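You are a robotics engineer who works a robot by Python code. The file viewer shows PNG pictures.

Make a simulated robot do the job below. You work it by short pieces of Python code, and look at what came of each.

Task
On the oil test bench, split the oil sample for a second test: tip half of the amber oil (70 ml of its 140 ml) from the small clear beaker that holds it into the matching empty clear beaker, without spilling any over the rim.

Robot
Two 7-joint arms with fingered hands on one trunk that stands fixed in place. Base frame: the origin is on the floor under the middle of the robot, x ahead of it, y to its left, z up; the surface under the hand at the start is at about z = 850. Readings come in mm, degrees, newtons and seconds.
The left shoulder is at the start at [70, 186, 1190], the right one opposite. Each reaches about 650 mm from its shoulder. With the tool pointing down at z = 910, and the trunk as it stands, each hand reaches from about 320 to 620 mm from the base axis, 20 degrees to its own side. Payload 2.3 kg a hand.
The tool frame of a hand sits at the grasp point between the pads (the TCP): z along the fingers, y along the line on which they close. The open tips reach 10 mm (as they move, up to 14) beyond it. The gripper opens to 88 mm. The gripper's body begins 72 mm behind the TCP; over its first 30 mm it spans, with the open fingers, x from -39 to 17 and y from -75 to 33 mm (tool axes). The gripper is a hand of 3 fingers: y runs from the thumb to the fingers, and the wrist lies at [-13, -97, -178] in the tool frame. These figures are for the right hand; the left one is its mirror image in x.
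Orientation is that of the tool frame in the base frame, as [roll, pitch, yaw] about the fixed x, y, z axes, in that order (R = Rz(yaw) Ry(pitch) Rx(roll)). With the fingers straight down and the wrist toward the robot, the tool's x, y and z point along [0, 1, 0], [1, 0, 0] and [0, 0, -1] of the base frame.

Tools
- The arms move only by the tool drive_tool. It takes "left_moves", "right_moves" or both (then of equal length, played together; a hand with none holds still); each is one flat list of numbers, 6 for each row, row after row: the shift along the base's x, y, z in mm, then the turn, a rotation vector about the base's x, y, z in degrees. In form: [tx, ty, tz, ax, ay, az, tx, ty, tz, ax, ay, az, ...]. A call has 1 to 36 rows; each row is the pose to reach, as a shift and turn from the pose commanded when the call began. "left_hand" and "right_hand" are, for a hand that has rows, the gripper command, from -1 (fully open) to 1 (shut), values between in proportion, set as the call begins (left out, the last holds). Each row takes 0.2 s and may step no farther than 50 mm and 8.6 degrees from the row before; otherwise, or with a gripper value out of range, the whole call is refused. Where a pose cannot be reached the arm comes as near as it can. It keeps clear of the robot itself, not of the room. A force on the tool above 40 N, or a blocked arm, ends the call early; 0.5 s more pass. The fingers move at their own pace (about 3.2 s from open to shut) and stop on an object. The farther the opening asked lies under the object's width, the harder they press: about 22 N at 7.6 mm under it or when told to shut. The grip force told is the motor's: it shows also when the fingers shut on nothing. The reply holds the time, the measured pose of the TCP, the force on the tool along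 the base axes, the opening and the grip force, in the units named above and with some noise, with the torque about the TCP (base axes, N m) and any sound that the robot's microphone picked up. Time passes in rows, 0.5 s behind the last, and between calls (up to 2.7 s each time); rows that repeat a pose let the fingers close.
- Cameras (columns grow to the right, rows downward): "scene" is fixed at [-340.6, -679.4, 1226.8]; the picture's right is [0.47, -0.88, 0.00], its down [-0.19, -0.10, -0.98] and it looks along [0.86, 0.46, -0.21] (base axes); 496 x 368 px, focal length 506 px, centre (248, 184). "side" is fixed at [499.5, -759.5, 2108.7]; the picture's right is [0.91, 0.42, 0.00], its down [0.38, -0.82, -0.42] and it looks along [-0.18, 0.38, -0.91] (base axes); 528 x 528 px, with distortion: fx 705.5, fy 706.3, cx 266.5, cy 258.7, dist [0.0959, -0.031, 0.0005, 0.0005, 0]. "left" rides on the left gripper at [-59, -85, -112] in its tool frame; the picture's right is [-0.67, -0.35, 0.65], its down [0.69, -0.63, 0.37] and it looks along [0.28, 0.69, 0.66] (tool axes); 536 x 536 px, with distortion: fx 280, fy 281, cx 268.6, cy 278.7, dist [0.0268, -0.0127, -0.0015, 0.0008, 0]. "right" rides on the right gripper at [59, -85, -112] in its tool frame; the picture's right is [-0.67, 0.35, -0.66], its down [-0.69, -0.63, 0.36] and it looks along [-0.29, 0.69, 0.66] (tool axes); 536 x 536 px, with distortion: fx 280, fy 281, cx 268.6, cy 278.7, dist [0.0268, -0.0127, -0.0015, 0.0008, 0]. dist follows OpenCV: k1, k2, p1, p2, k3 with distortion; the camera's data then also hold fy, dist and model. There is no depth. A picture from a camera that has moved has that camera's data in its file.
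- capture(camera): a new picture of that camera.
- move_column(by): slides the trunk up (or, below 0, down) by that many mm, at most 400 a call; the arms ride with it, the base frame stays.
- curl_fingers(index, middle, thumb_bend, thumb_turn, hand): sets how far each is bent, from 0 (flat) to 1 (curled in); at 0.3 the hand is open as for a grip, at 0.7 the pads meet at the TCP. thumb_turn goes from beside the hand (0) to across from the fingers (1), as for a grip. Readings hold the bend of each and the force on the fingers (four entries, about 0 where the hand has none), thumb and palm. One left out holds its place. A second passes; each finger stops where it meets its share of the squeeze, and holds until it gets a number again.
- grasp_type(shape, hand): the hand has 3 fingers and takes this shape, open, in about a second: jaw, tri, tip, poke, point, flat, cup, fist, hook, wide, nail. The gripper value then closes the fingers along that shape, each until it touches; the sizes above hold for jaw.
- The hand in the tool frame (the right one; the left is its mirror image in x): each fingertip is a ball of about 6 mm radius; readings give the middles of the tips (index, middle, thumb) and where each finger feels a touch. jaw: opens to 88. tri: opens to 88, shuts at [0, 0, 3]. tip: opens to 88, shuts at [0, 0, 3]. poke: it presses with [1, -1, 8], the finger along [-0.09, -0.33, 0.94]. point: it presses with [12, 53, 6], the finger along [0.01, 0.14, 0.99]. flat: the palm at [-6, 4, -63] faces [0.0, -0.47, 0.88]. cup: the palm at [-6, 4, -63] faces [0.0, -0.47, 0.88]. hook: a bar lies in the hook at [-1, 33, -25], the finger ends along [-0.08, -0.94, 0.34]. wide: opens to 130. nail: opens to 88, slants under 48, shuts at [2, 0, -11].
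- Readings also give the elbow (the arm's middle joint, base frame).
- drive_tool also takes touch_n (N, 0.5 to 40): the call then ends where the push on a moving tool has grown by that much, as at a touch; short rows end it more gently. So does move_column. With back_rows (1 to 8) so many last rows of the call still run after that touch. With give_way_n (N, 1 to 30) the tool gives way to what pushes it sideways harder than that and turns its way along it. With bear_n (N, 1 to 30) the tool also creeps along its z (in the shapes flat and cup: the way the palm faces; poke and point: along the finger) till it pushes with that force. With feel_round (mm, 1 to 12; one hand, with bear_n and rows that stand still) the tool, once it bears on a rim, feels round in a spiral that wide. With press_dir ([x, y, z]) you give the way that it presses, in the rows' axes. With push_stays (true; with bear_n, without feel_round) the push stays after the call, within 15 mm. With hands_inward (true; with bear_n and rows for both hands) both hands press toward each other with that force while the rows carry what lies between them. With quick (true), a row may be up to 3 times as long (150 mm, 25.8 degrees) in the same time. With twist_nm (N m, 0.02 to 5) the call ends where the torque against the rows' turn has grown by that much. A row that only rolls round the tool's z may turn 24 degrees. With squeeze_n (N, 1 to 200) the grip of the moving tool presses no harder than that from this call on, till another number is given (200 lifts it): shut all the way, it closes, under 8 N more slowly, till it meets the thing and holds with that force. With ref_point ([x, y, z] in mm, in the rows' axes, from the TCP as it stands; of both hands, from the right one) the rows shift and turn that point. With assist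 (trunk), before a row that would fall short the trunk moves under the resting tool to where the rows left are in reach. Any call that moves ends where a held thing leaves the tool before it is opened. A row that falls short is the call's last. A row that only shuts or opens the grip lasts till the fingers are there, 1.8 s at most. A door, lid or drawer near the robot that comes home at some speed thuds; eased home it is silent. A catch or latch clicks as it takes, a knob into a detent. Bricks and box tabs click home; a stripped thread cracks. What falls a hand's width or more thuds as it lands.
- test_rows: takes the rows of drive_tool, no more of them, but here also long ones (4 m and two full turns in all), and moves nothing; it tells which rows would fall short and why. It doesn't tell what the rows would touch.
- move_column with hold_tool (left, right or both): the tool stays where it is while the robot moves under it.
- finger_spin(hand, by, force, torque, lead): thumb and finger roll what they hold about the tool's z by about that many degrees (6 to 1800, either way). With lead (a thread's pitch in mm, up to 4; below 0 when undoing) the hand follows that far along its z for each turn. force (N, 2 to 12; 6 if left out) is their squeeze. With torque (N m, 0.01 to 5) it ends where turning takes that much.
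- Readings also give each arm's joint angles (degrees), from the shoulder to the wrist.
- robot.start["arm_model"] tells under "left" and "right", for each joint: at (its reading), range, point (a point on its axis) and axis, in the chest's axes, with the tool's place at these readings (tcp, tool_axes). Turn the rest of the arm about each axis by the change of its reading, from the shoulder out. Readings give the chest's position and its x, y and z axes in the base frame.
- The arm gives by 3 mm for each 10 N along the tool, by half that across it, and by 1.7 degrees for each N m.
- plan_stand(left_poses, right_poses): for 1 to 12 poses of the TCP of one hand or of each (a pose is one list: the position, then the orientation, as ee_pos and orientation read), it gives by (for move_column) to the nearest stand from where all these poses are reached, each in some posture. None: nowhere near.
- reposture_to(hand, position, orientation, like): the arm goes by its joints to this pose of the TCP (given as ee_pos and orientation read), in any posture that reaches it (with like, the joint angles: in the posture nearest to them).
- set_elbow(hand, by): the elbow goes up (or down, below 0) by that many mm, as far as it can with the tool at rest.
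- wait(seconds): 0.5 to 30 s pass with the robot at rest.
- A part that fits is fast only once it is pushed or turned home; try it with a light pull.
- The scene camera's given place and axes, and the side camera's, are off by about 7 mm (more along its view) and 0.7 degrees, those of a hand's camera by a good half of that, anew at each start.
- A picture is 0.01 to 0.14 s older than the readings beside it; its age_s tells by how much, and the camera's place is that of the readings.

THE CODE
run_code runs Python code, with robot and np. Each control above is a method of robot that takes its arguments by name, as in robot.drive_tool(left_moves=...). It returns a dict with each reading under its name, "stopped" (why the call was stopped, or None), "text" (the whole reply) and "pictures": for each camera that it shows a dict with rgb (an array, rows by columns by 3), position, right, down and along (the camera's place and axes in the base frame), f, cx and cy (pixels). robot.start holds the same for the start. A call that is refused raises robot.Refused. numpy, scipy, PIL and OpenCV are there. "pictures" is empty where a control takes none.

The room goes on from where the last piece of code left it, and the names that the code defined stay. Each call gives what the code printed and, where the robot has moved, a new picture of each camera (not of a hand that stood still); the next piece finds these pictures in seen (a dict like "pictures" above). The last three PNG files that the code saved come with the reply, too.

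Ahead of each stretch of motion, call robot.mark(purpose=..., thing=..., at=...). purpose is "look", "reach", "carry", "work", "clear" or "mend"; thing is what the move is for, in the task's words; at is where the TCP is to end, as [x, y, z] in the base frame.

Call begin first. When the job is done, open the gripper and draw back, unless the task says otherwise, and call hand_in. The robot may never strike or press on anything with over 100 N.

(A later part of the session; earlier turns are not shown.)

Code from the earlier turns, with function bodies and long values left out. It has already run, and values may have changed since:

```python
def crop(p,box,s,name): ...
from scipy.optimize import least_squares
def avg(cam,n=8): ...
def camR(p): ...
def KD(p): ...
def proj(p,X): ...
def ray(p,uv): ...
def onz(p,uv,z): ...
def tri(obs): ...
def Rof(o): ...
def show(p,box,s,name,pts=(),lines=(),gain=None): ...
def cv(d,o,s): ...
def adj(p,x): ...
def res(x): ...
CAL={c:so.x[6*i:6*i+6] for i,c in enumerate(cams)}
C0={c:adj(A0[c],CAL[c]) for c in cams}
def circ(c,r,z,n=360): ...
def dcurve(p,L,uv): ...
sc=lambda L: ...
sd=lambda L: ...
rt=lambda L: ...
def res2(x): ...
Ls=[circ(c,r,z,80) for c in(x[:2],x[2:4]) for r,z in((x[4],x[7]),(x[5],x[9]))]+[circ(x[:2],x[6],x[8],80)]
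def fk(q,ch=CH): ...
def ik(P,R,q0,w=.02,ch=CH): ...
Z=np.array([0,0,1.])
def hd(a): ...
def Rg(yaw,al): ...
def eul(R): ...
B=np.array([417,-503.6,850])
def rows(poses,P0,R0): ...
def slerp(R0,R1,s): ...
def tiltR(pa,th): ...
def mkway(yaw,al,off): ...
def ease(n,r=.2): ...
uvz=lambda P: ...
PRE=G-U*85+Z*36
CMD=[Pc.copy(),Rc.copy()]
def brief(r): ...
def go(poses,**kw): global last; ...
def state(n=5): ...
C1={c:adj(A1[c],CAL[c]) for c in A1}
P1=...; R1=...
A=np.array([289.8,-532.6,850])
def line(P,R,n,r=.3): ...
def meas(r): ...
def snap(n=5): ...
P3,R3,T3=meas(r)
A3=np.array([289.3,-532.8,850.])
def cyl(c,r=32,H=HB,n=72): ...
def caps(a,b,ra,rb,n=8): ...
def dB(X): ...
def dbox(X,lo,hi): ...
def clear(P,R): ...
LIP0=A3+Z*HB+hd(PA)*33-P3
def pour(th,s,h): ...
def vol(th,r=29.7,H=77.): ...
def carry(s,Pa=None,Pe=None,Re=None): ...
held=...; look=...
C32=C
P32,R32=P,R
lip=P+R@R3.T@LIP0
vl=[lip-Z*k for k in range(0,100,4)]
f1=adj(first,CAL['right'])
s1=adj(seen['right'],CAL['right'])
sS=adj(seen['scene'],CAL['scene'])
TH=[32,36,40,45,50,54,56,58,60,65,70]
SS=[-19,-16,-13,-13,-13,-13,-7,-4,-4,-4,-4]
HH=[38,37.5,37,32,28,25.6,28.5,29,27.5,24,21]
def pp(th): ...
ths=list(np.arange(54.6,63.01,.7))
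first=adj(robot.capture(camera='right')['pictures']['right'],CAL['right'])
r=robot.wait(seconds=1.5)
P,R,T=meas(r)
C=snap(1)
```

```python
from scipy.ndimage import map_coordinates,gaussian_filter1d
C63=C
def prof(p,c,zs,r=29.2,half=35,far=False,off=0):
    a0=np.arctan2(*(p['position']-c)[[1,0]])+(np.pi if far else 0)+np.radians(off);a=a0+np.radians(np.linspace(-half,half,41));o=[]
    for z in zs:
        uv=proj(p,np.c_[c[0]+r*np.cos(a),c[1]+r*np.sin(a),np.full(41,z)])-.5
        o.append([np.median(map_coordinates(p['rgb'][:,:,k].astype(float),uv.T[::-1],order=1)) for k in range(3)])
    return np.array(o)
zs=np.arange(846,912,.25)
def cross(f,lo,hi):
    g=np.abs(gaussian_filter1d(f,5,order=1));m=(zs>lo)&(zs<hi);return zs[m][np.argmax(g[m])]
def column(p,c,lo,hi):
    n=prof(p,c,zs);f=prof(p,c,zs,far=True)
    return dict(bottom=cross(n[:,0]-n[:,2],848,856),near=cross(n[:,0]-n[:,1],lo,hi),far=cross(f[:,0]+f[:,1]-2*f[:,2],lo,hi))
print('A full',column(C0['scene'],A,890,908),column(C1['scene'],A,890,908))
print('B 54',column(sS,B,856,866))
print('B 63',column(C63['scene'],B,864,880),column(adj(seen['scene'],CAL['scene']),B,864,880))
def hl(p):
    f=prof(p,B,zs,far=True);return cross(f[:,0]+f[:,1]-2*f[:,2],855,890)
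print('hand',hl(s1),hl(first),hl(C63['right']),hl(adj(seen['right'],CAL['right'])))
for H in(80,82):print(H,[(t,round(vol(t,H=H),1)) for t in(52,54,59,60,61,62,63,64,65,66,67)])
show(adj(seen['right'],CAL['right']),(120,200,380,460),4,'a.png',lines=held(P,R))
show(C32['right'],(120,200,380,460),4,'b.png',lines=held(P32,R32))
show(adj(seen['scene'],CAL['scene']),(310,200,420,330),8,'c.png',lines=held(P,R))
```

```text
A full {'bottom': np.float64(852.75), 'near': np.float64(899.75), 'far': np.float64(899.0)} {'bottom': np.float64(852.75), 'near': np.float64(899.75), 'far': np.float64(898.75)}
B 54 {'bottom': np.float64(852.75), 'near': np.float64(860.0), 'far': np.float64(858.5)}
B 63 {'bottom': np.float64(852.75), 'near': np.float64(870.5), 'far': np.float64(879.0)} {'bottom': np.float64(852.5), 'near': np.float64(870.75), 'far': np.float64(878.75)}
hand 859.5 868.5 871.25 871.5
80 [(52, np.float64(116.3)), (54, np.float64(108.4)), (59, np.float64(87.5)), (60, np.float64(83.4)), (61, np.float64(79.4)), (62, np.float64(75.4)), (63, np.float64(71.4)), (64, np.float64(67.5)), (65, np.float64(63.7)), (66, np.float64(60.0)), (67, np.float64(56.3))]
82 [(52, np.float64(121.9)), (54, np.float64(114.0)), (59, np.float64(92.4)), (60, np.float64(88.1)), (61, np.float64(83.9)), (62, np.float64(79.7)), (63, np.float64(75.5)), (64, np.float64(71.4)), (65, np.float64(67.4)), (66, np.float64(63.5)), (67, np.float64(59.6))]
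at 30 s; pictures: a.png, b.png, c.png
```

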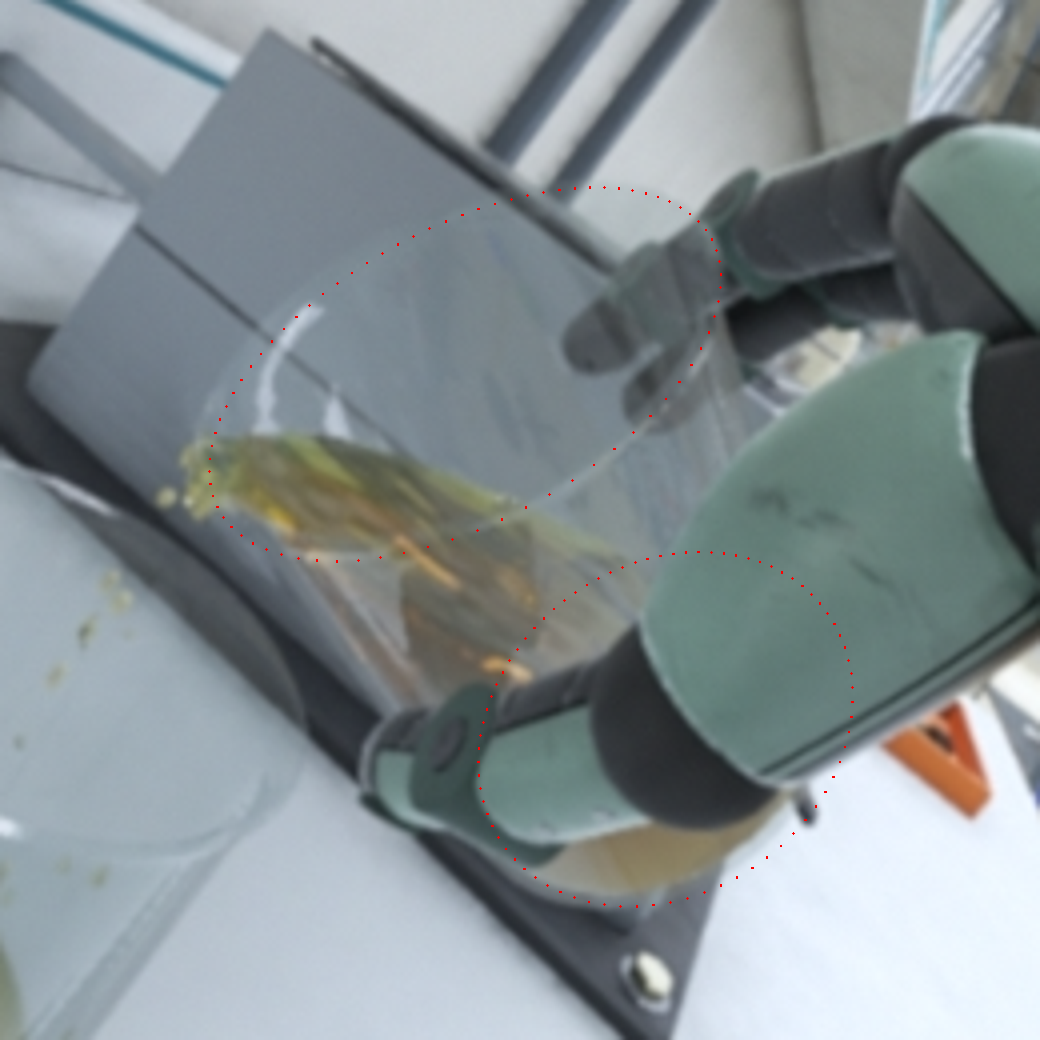

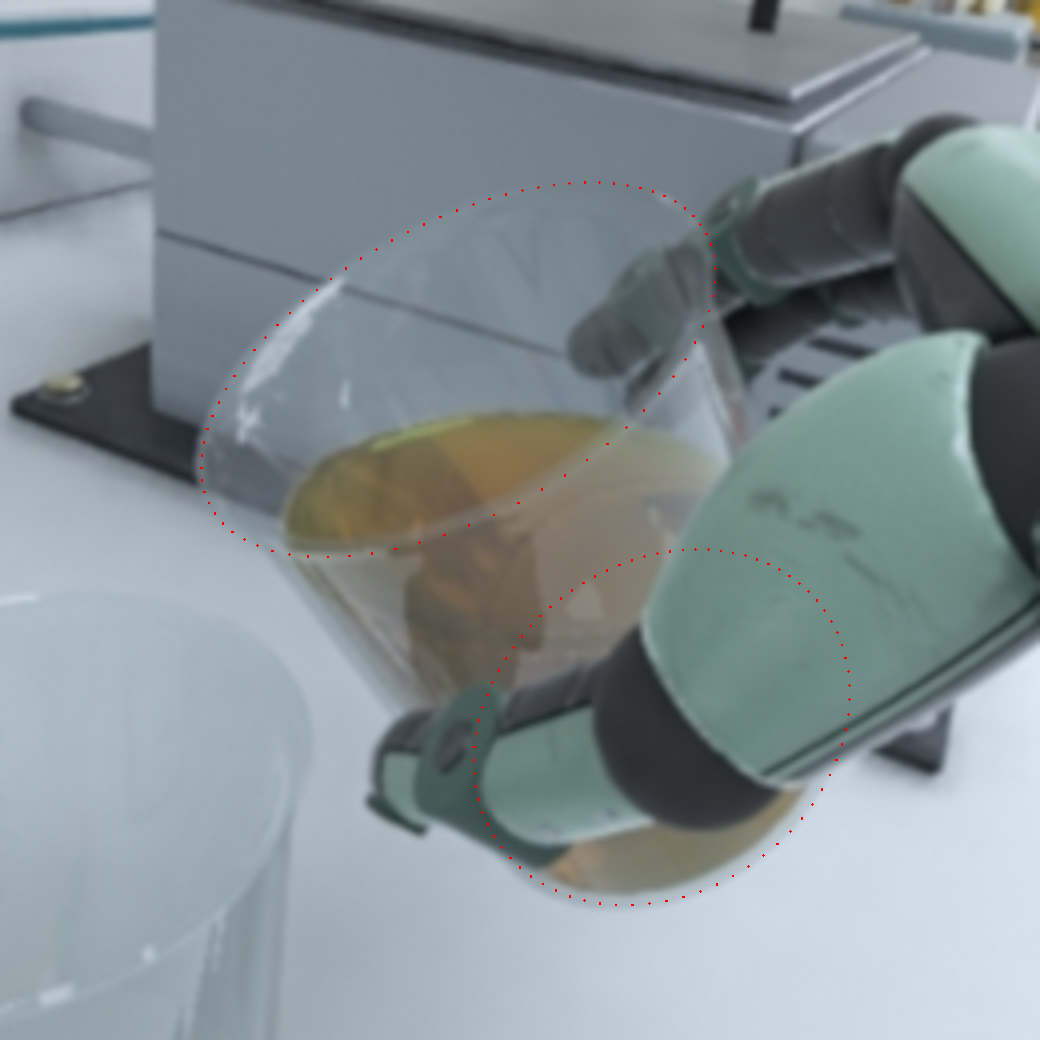

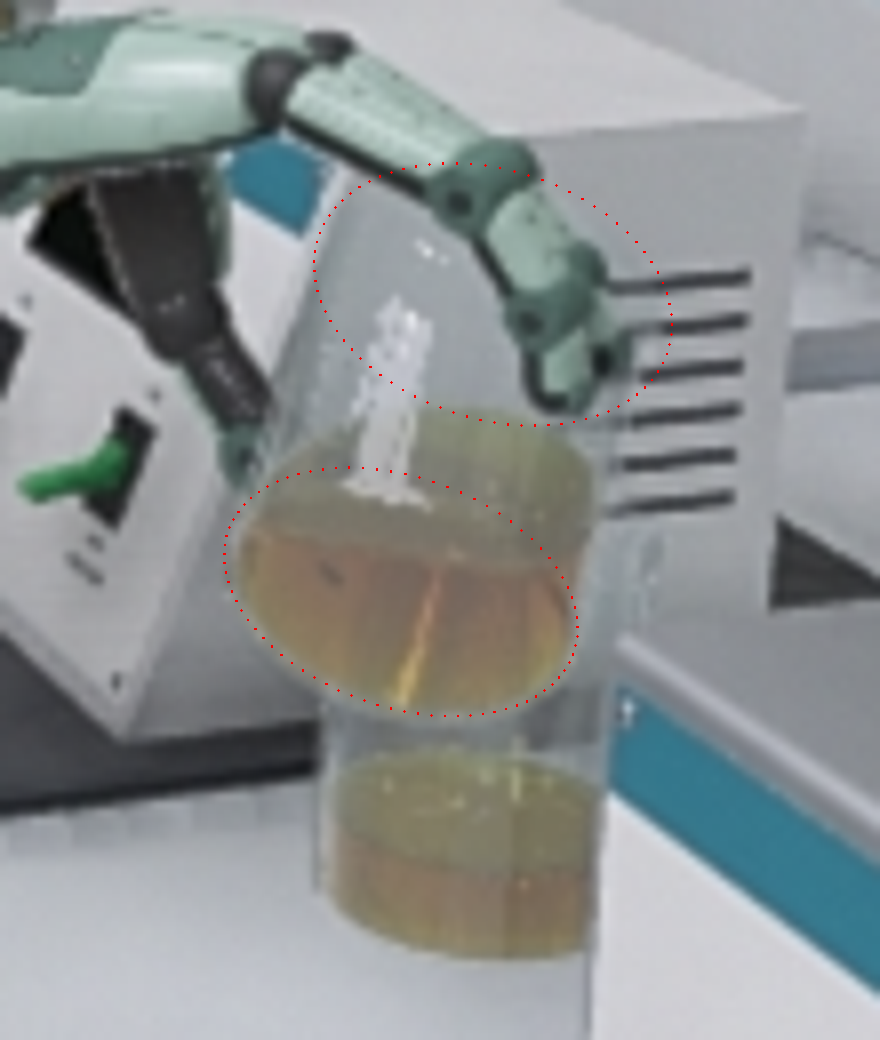

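```python
back=[67,65,62,59,56.5,54.5,52,49.5,47.5,46.5]
t=robot.test_rows(right_moves=rows([pp(x) for x in[65,67.8]+back],*CMD))['text'];print(t)
assert t.startswith('every row')
r=go([pp(x) for x in np.linspace(63,67.8,7)[1:]])
for i in range(12):
    ps=adj(robot.capture(camera='scene')['pictures']['scene'],CAL['scene']);ph=adj(robot.capture(camera='right')['pictures']['right'],CAL['right'])
    n=prof(ps,B,zs);a=cross(n[:,0]-n[:,1],868,884);b=hl(ph);print(i,a,b)
    if (a+b-1.1)/2>=875.85: break
r=go([pp(x) for x in back])
look(r,ov=False)
print(column(C['scene'],B,868,884),hl(C['right']))
```

```text
every row is in reach
right fingertips at the last pose, as now bent (base frame): [[345.0, -534.0, 978.0], [333.0, -532.0, 972.0], [375.0, -484.0, 938.0]]
{'stopped': None, 't': 35.3, 'ee_pos': [369.8, -504.8, 969.2], 'orientation': [136.4, -5.5, -14.7], 'wrist_force': [-0.8, 0.7, -1.5], 'ft_torque': [-0.02, -0.01, 0.05], 'grip_width': 58.6, 'gripper_force': 15.3, 'shape': 'jaw', 'bend': [0.43, 0.43, 0.44, 0.99], 'finger forces': [9.1, 4.9, 0.0, 0.1, 14.8, 0.1], 'fingertips': [[4.5, 34.3, 3.0], [-8.4, 35.7, 3.7], [-0.1, -35.4, 3.8]], 'touch': [[5.3, 31.6, 2.8], [-8.9, 32.6, 3.1], [0.3, -32.0, 2.7]], 'joint angles': [100.1, 16.7, -9.4, 71.9, 93.5, 74.3, -22.6], 'elbow': [291.4, -257.2, 1205.5], "right joints allow a turn about the tool's z of": [40.0, -210.0], 'chest position': [5.5, -2.8, 1190.4]}
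aim [ 369.16 -503.85  969.04] [136.5   -5.55 -14.59]
0 874.75 875.25
1 876.25 876.5
2 876.75 876.75
{'stopped': None, 't': 40.4, 'ee_pos': [357.2, -506.3, 959.0], 'orientation': [143.5, -25.6, -17.0], 'wrist_force': [0.5, -0.3, -1.8], 'ft_torque': [0.02, -0.04, 0.05], 'grip_width': 59.4, 'gripper_force': 14.9, 'shape': 'jaw', 'bend': [0.43, 0.43, 0.44, 0.99], 'finger forces': [9.4, 5.0, 0.0, 0.0, 15.0, 0.0], 'fingertips': [[5.1, 34.6, 4.2], [-8.4, 35.7, 3.7], [-0.1, -35.4, 3.8]], 'touch': [[5.6, 31.8, 3.2], [-9.2, 32.2, 4.4], [0.2, -32.6, 2.7]], 'joint angles': [104.9, 16.9, -13.1, 86.1, 87.7, 65.0, 8.7], 'elbow': [285.0, -257.8, 1223.3], "right joints allow a turn about the tool's z of": [250.0, -360.0], 'chest position': [5.3, -2.8, 1190.2]}
aim [ 357.09 -505.99  960.44] [143.5  -25.77 -16.51]
tilt 46.6565160224691 lip [-12.86  -1.39 109.23] [ 8.  6. 72. 13. 83. 86. 55.]
{'bottom': np.float64(852.5), 'near': np.float64(878.75), 'far': np.float64(868.25)} 879.25
at 41 s; pictures: scene, right, side, a.png, b.png, c.png
```

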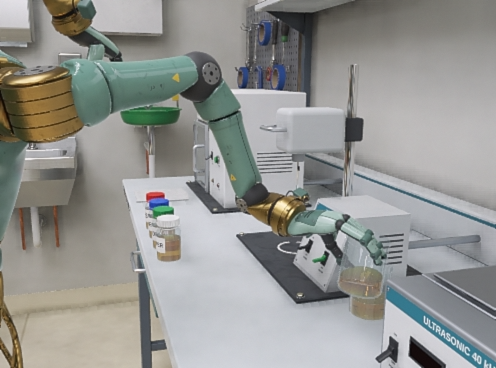

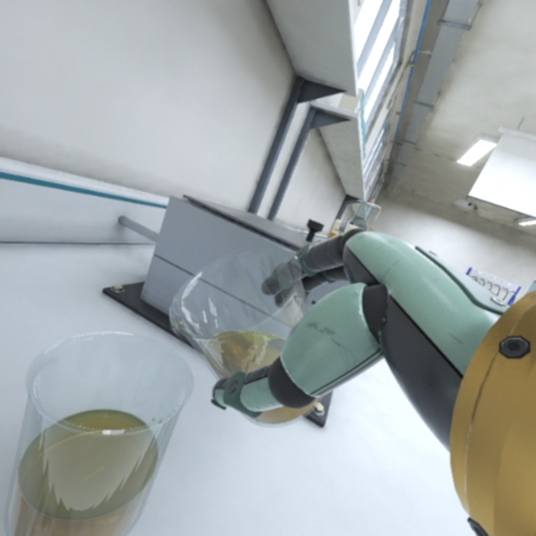

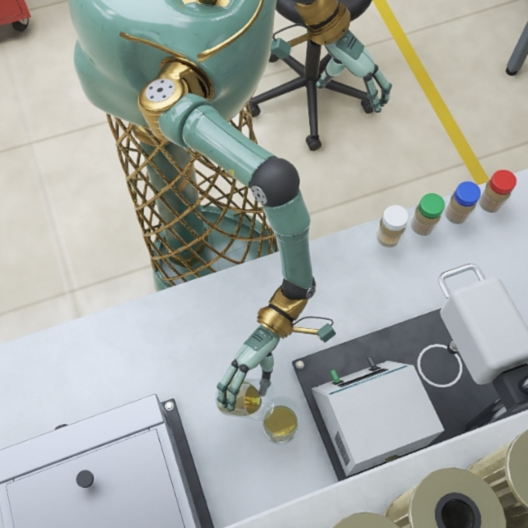

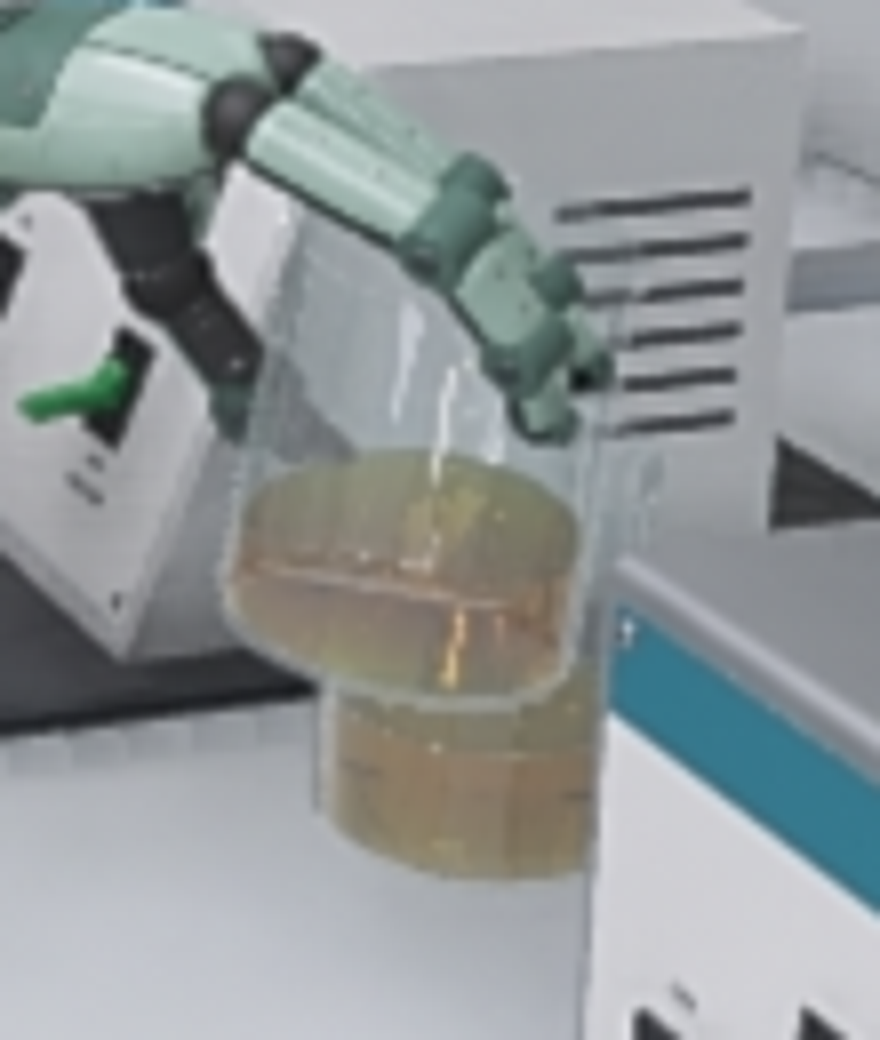

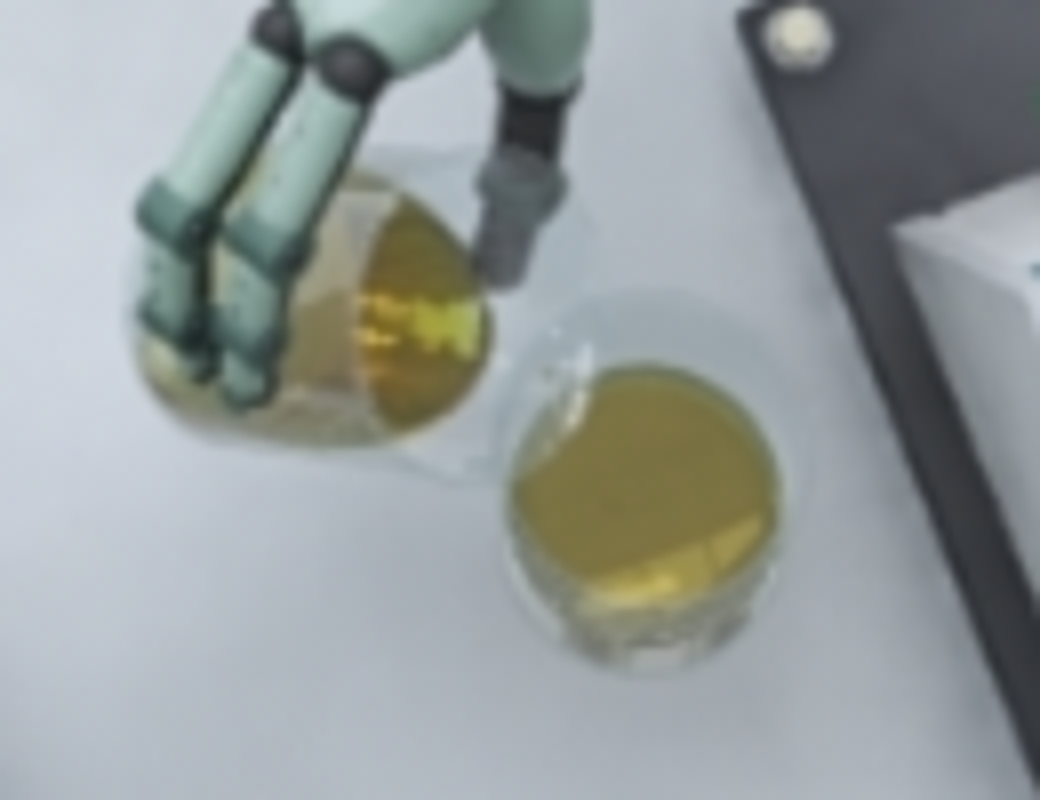

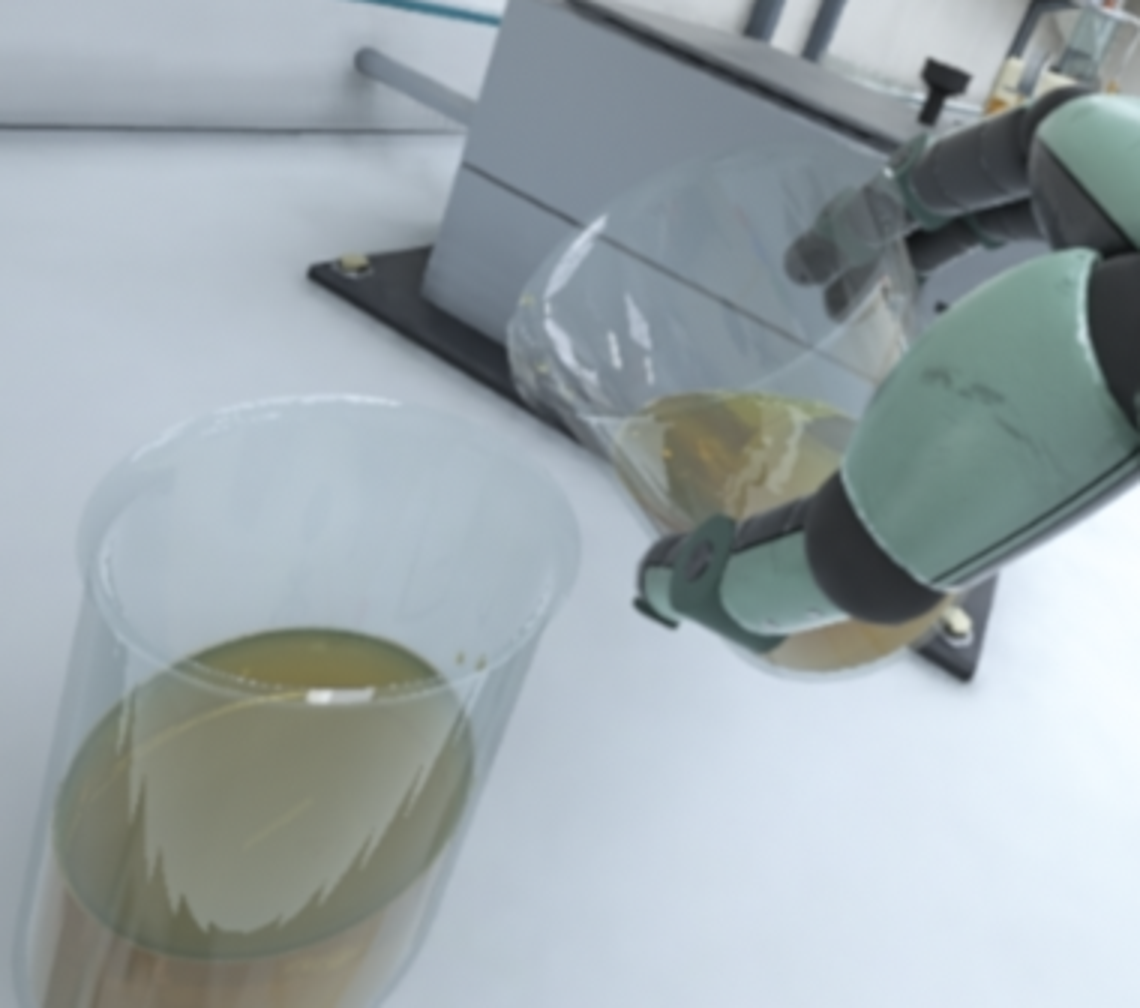

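```python
C46=C
PH=P3+Z*4
path=[pp(x) for x in(45.5,43,40,36,32)]+[carry(s,Pa=PH) for s in(.94,.87,.79,.71,.63,.55,.47,.39,.31,.23,.16,.1,.05,.015,0)]
print(np.array([clear(*p) for p in path]).min(0))
robot.mark(purpose='carry',thing='beaker with the amber oil, back to its place',at=[float(v) for v in P3])
r=go(path)
if r['stopped'] is None:
    zc=r['right_ee_pos'][2];dz=zc-(P3[2]-.5)
    r=go([(CMD[0]-Z*dz*s,R3) for s in(.35,.7,1)],touch_n=2.5)
P,R,T=meas(r);C=snap(6)
print('A',column(C['scene'],A3,866,884),'B',column(C['scene'],B,868,884))
show(C['scene'],(310,240,420,368),8,'a.png')
show(C['side'],(160,360,330,460),7,'b.png',lines=[Ls[0],Ls[2]])
show(C['right'],(0,200,380,536),3,'c.png')
```

```text
[ 8.  7. 72. 17. 35.  3.  4.]
{'stopped': None, 't': 45.1, 'ee_pos': [290.6, -533.5, 899.9], 'orientation': [-179.4, -66.1, -45.6], 'wrist_force': [-0.6, -0.2, -1.5], 'ft_torque': [0.03, 0.02, -0.01], 'grip_width': 59.2, 'gripper_force': 14.5, 'shape': 'jaw', 'bend': [0.43, 0.43, 0.45, 1.0], 'finger forces': [9.7, 4.7, 0.0, 0.1, 14.5, 0.0], 'fingertips': [[4.7, 35.6, 3.6], [-8.4, 35.7, 3.7], [-1.0, -36.5, 3.3]], 'touch': [[3.8, 32.0, 2.9], [-10.4, 31.8, 3.4], [-0.4, -32.3, 3.4]], 'joint angles': [90.5, 30.9, -12.3, 98.1, 47.5, 66.8, 89.9], 'elbow': [264.6, -303.6, 1171.1], "right joints allow a turn about the tool's z of": [100.0, -360.0], 'chest position': [5.2, -3.9, 1190.9]}
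aim [ 290.2 -532.   899.7] [-179.6  -66.2  -45.2]
{'stopped': "stopped in row 3 (right hand): the force on the tool changed by as much as was asked; the commanded pose now lies on the row's line, as far along as the tool got", 't': 46.6, 'ee_pos': [289.8, -533.0, 896.0], 'orientation': [-179.6, -66.1, -45.4], 'wrist_force': [-0.1, -0.1, 0.8], 'ft_torque': [-0.02, 0.0, 0.02], 'grip_width': 59.2, 'gripper_force': 14.9, 'shape': 'jaw', 'bend': [0.43, 0.43, 0.45, 0.99], 'finger forces': [9.7, 4.8, 0.1, 0.0, 14.3, 0.1], 'fingertips': [[4.7, 35.6, 3.6], [-8.4, 35.7, 3.7], [-0.4, -35.2, 2.6]], 'touch': [[3.3, 31.5, 2.8], [-8.7, 31.8, 3.2], [0.3, -31.9, 2.6]], 'joint angles': [89.1, 30.8, -11.8, 96.7, 47.8, 66.4, 89.8], 'elbow': [260.2, -308.2, 1165.5], "right joints allow a turn about the tool's z of": [100.0, -360.0], 'chest position': [4.2, -3.8, 1191.2]}
aim [ 290.2 -532.   895. ] [-179.6  -66.2  -45.2]
A {'bottom': np.float64(852.25), 'near': np.float64(873.75), 'far': np.float64(866.25)} B {'bottom': np.float64(852.0), 'near': np.float64(878.0), 'far': np.float64(871.5)}
at 47 s; pictures: scene, right, side, a.png, b.png, c.png
```

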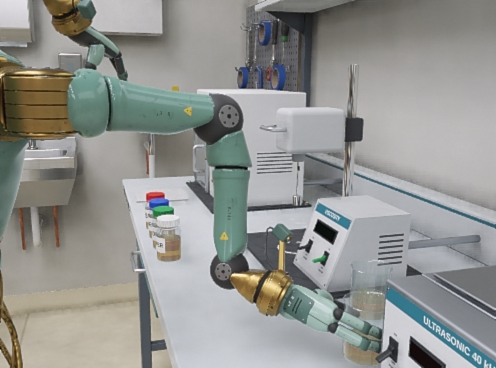

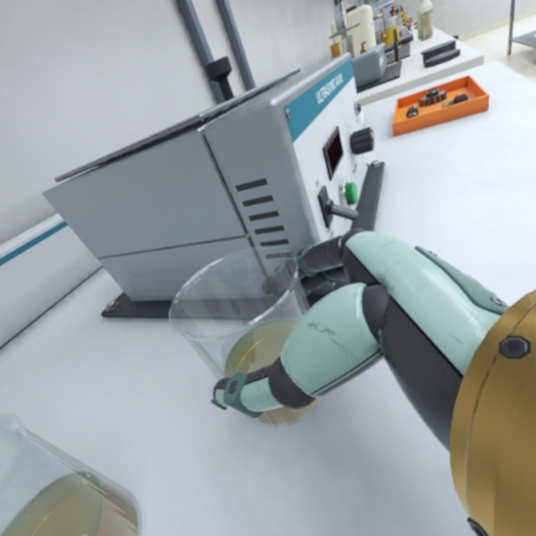

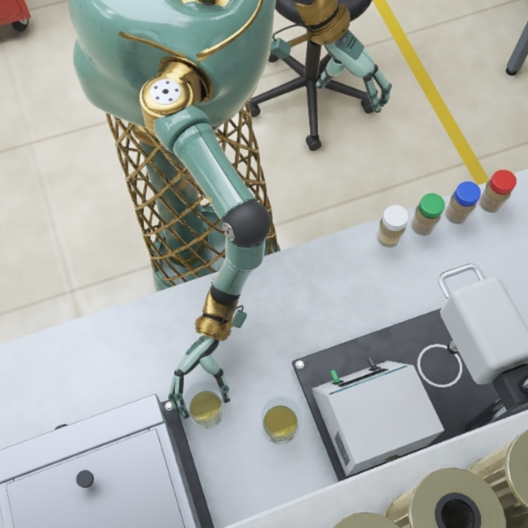

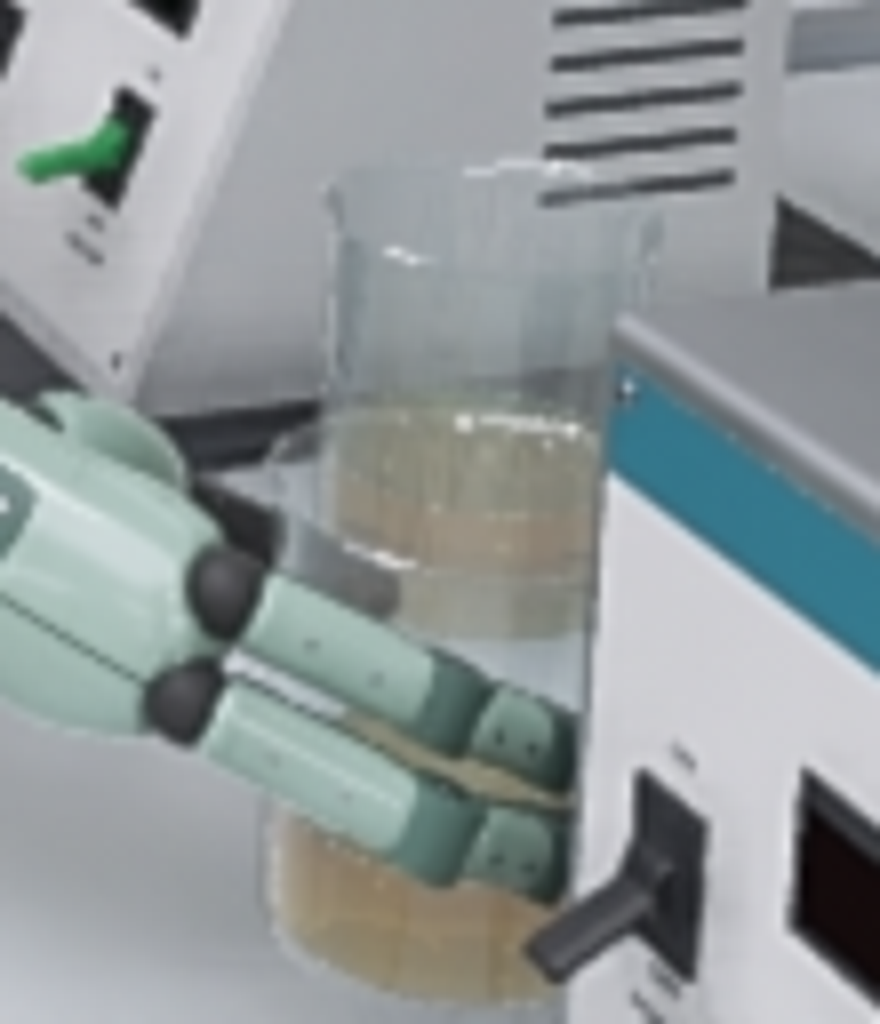

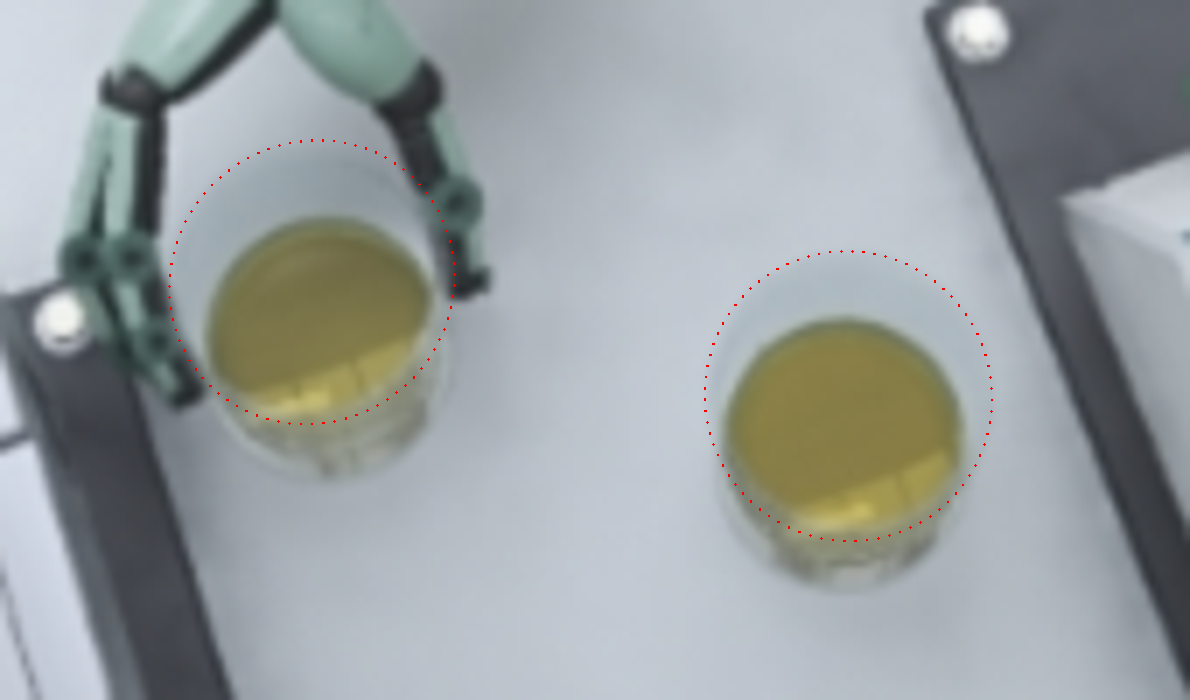

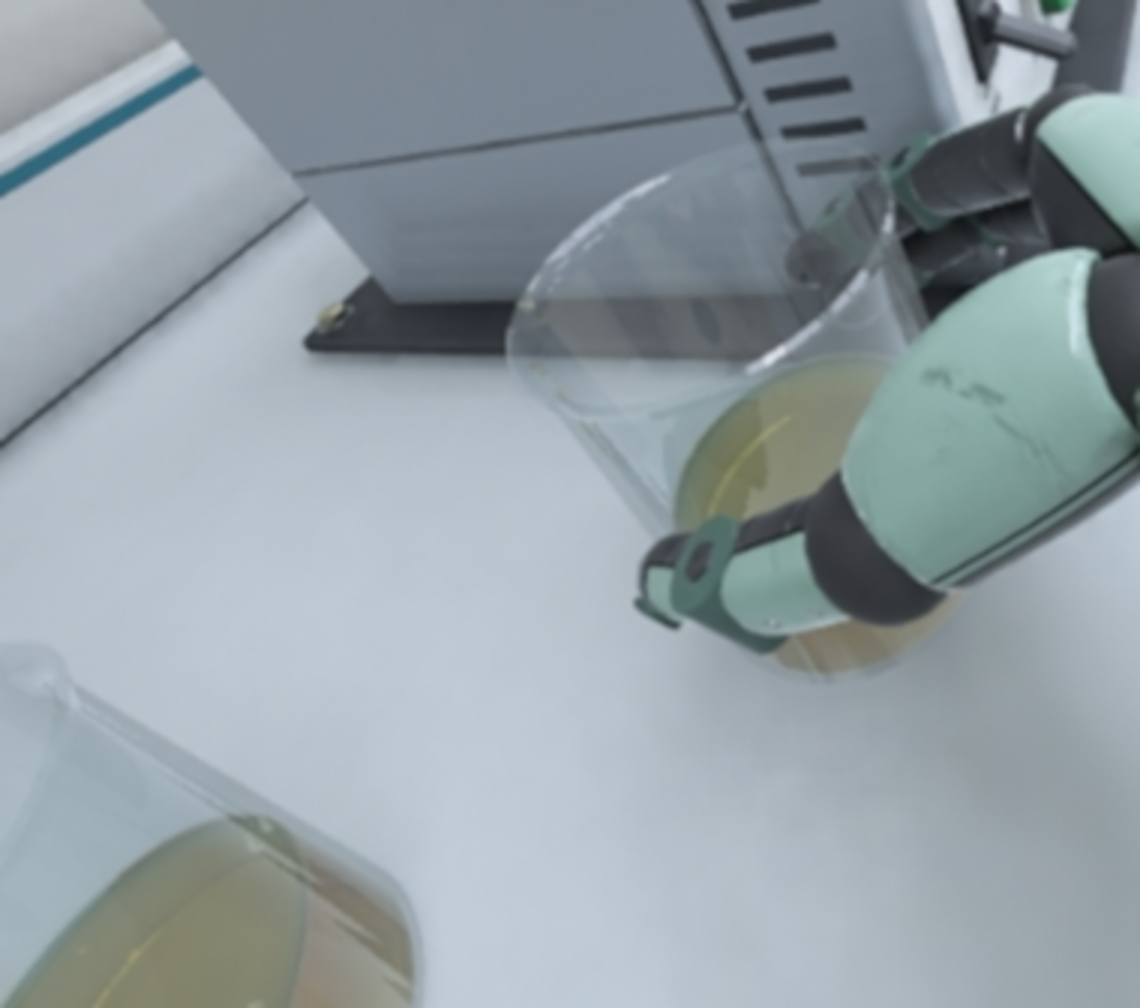

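```python
robot.mark(purpose='clear',thing='beaker with the amber oil',at=[float(v) for v in PRE])
r=go([(CMD[0].copy(),CMD[1].copy())],right_hand=-1)
if r['right_grip_width']>80:
    r=go(line(P1,R1,9))
P,R,T=meas(r);C=snap(8);C5=C
print('A',column(C['scene'],A3,868,884),'B',column(C['scene'],B,874,884))
show(C['scene'],(330,250,400,368),10,'a.png')
show(C['side'],(160,360,330,460),7,'b.png',lines=[Ls[0],Ls[2]])
show(C['right'],(0,270,280,536),4,'c.png')
```

```text
{'stopped': None, 't': 48.0, 'ee_pos': [290.1, -533.0, 896.1], 'orientation': [-179.4, -66.1, -45.6], 'wrist_force': [0.3, -0.2, -0.2], 'mean force': [-0.23, -0.17, 0.01], 'ft_torque': [-0.01, 0.01, 0.0], 'grip_width': 88.0, 'gripper_force': 0.0, 'shape': 'jaw', 'bend': [0.31, 0.3, 0.33, 0.98], 'finger forces': [0.0, 0.0, 0.1, 0.1, 0.1, 0.0], 'fingertips': [[5.0, 49.2, 1.1], [-10.2, 49.4, 3.6], [-0.6, -50.3, 1.8]], 'joint angles': [89.1, 30.8, -11.8, 96.8, 47.8, 66.4, 89.9], 'elbow': [260.2, -308.2, 1165.5], "right joints allow a turn about the tool's z of": [100.0, -360.0], 'chest position': [4.3, -3.9, 1191.1]}
aim [ 289.8 -533.   896. ] [-179.6  -66.1  -45.4]
{'stopped': None, 't': 50.2, 'ee_pos': [229.2, -469.0, 931.1], 'orientation': [179.4, -65.8, -44.4], 'wrist_force': [0.3, 1.0, -0.6], 'ft_torque': [0.01, 0.01, -0.01], 'grip_width': 88.0, 'gripper_force': 0.0, 'shape': 'jaw', 'bend': [0.31, 0.3, 0.33, 0.98], 'finger forces': [0.1, 0.1, 0.0, 0.0, 0.1, 0.0], 'fingertips': [[5.0, 49.2, 1.1], [-10.2, 49.4, 3.6], [-0.6, -50.3, 1.8]], 'joint angles': [93.9, 27.9, -11.0, 125.7, 46.6, 84.7, 106.2], 'elbow': [269.1, -298.7, 1182.8], "right joints allow a turn about the tool's z of": [90.0, -360.0], 'chest position': [4.0, -3.4, 1191.1]}
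aim [ 228.2 -470.2  932.2] [179.3 -65.6 -44.1]
A {'bottom': np.float64(852.5), 'near': np.float64(874.0), 'far': np.float64(872.5)} B {'bottom': np.float64(852.0), 'near': np.float64(877.0), 'far': np.float64(878.5)}
at 50 s; pictures: scene, right, side, a.png, b.png, c.png
```

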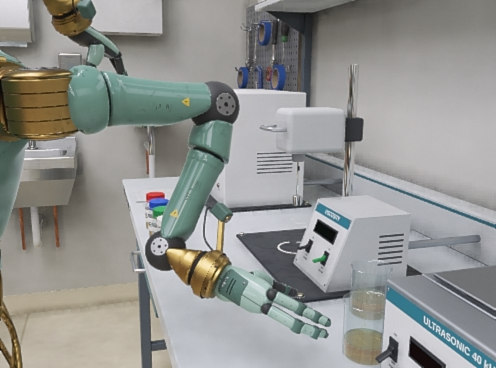

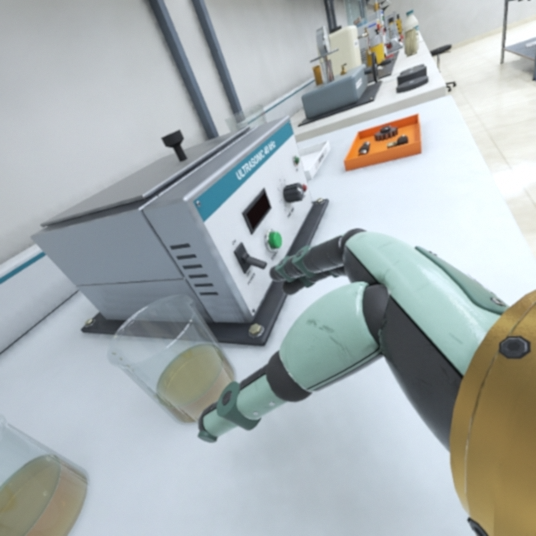

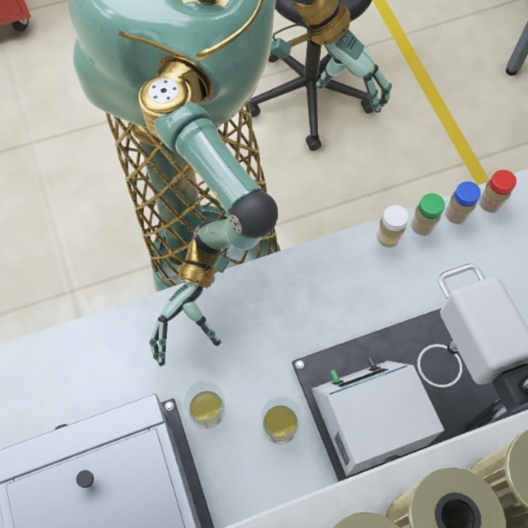

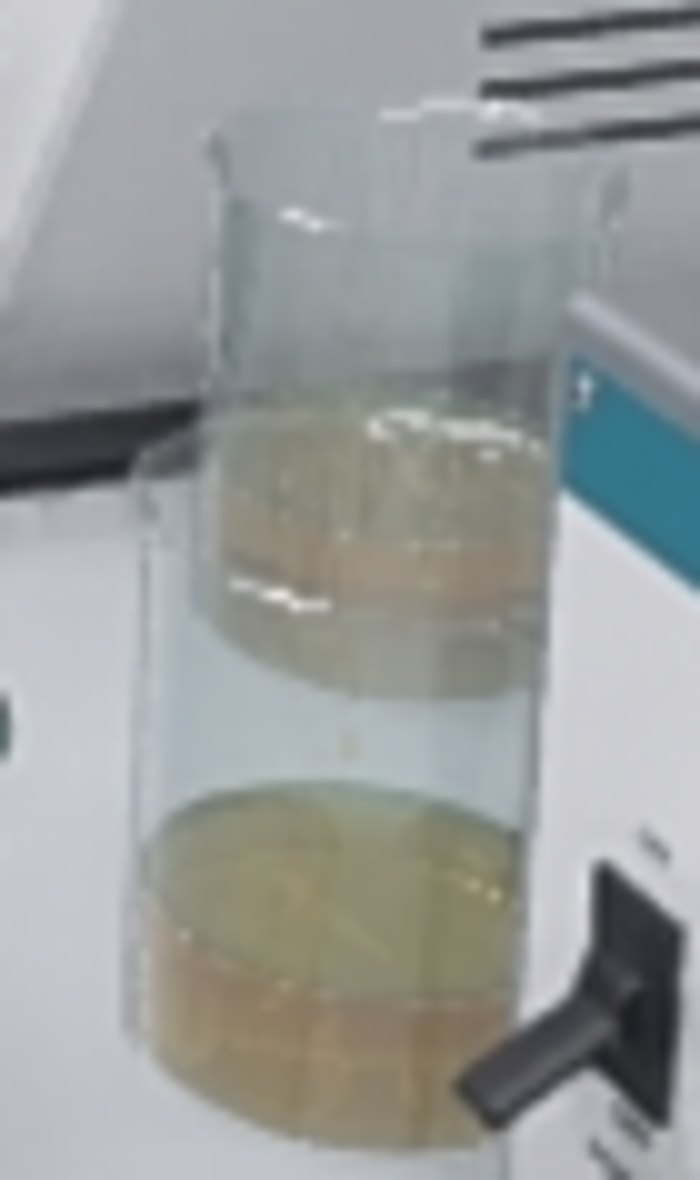

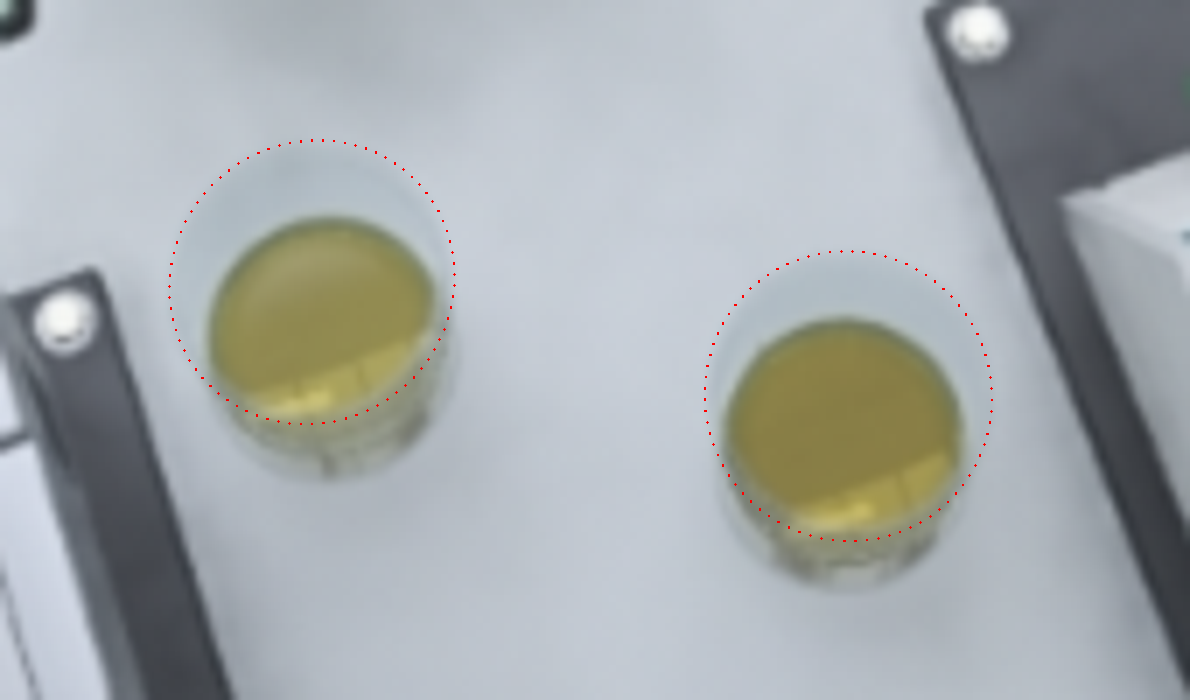

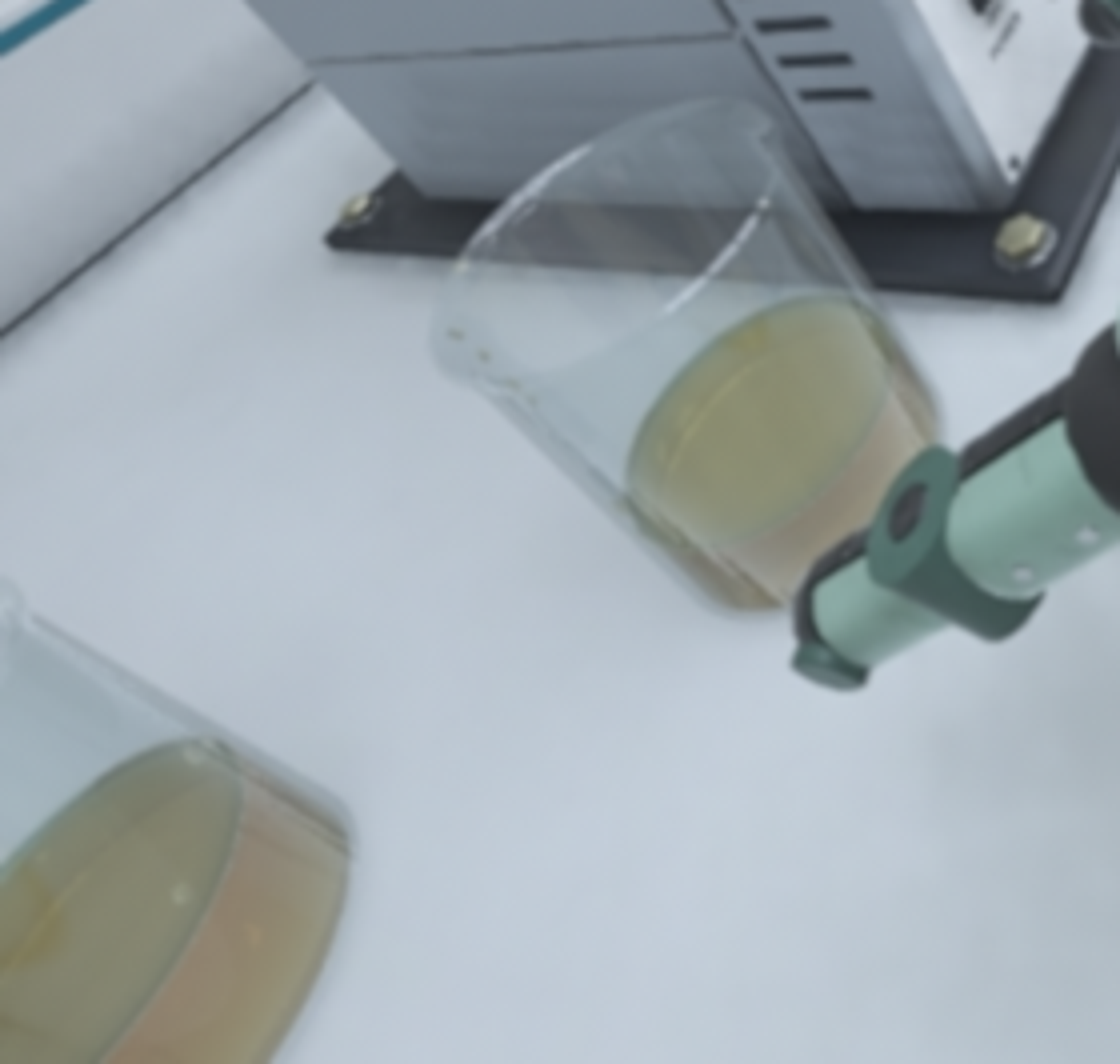

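```python
def bestarc(p,c,feat,lo,hi,off=0,half=30,far=False,r=29.2):
    f=feat(prof(p,c,zs,half=half,off=off,far=far,r=r));return cross(f,lo,hi)
rg=lambda n:n[:,0]-n[:,1]; ye=lambda n:n[:,0]+n[:,1]-2*n[:,2]
for nm,p,c,lo,hi in[('A0 scene',C1['scene'],A,890,908),('A scene',C5['scene'],A3,868,884),('B scene',C5['scene'],B,873,884),('B46 scene',C46['scene'],B,873,884)]:
    print(nm,[(bestarc(p,c,rg,lo,hi,off=o,half=15),bestarc(p,c,ye,848,856,off=o,half=15)) for o in(-30,-10,10)])
for nm,p,c,lo,hi in[('A0 hand',C1['right'],A,892,908),('A hand',C5['right'],A3,868,884),('B hand',C5['right'],B,870,886)]:
    print(nm,'near',[float(bestarc(p,c,rg,lo,hi,off=o,half=12)) for o in(-10,10,30)],'far',[float(bestarc(p,c,ye,lo,hi,off=o,half=12,far=True)) for o in(-30,-10,10)],'bot',[float(bestarc(p,c,ye,847,858,off=o,half=10)) for o in(-50,10,30)])
cc=lambda L:np.array(L)/4+(0,270)
# fit circles of oil surface and oil bottom, per beaker
def fitc(p,top,bot,c):
    def f(x): return np.r_[dcurve(p,circ(x[:2],x[2],x[3]),top),dcurve(p,circ(x[:2],x[2]-.3,852.5),bot),(x[:2]-c[:2])/3]
    s=least_squares(f,[c[0],c[1],29.3,876],diff_step=1e-4);return s.x,np.std(s.fun)
print(fitc(C5['right'],cc([(0,868),(70,797),(140,750),(195,738),(235,765),(245,805),(232,860),(190,945),(105,1058)]),cc([(350,875),(338,930),(310,992),(272,1058)]),B))
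show(C5['right'],(0,330,260,536),5,'a.png',lines=[circ(A3,29.3,874,60),circ(A3,29,852.5,60),circ(B,29.3,878.3,60),circ(B,29,852.5,60)],gain=(70,220))
show(C1['right'],(0,290,260,496),5,'b.png',lines=[circ(A,29.5,899.75,60),circ(A,29,852.5,60)],gain=(70,220))
```

```text
A0 scene [(np.float64(899.25), np.float64(852.5)), (np.float64(900.25), np.float64(852.5)), (np.float64(899.75), np.float64(852.75))]
A scene [(np.float64(873.75), np.float64(852.75)), (np.float64(873.75), np.float64(852.5)), (np.float64(874.25), np.float64(852.75))]
B scene [(np.float64(877.75), np.float64(852.25)), (np.float64(878.5), np.float64(852.5)), (np.float64(878.5), np.float64(852.0))]
B46 scene [(np.float64(878.25), np.float64(852.5)), (np.float64(878.75), np.float64(852.5)), (np.float64(879.0), np.float64(852.25))]
A0 hand near [900.5, 900.5, 900.75] far [900.5, 900.25, 900.5] bot [851.25, 855.5, 855.75]
A hand near [875.5, 876.0, 876.5] far [876.0, 875.25, 875.5] bot [852.25, 852.25, 856.25]
B hand near [881.0, 881.25, 881.5] far [880.5, 880.0, 873.0] bot [847.25, 855.75, 856.25]
(array([ 420.67, -504.88,   30.19,  879.61]), np.float64(0.5599168260021462))
at 50 s; pictures: a.png, b.png
```

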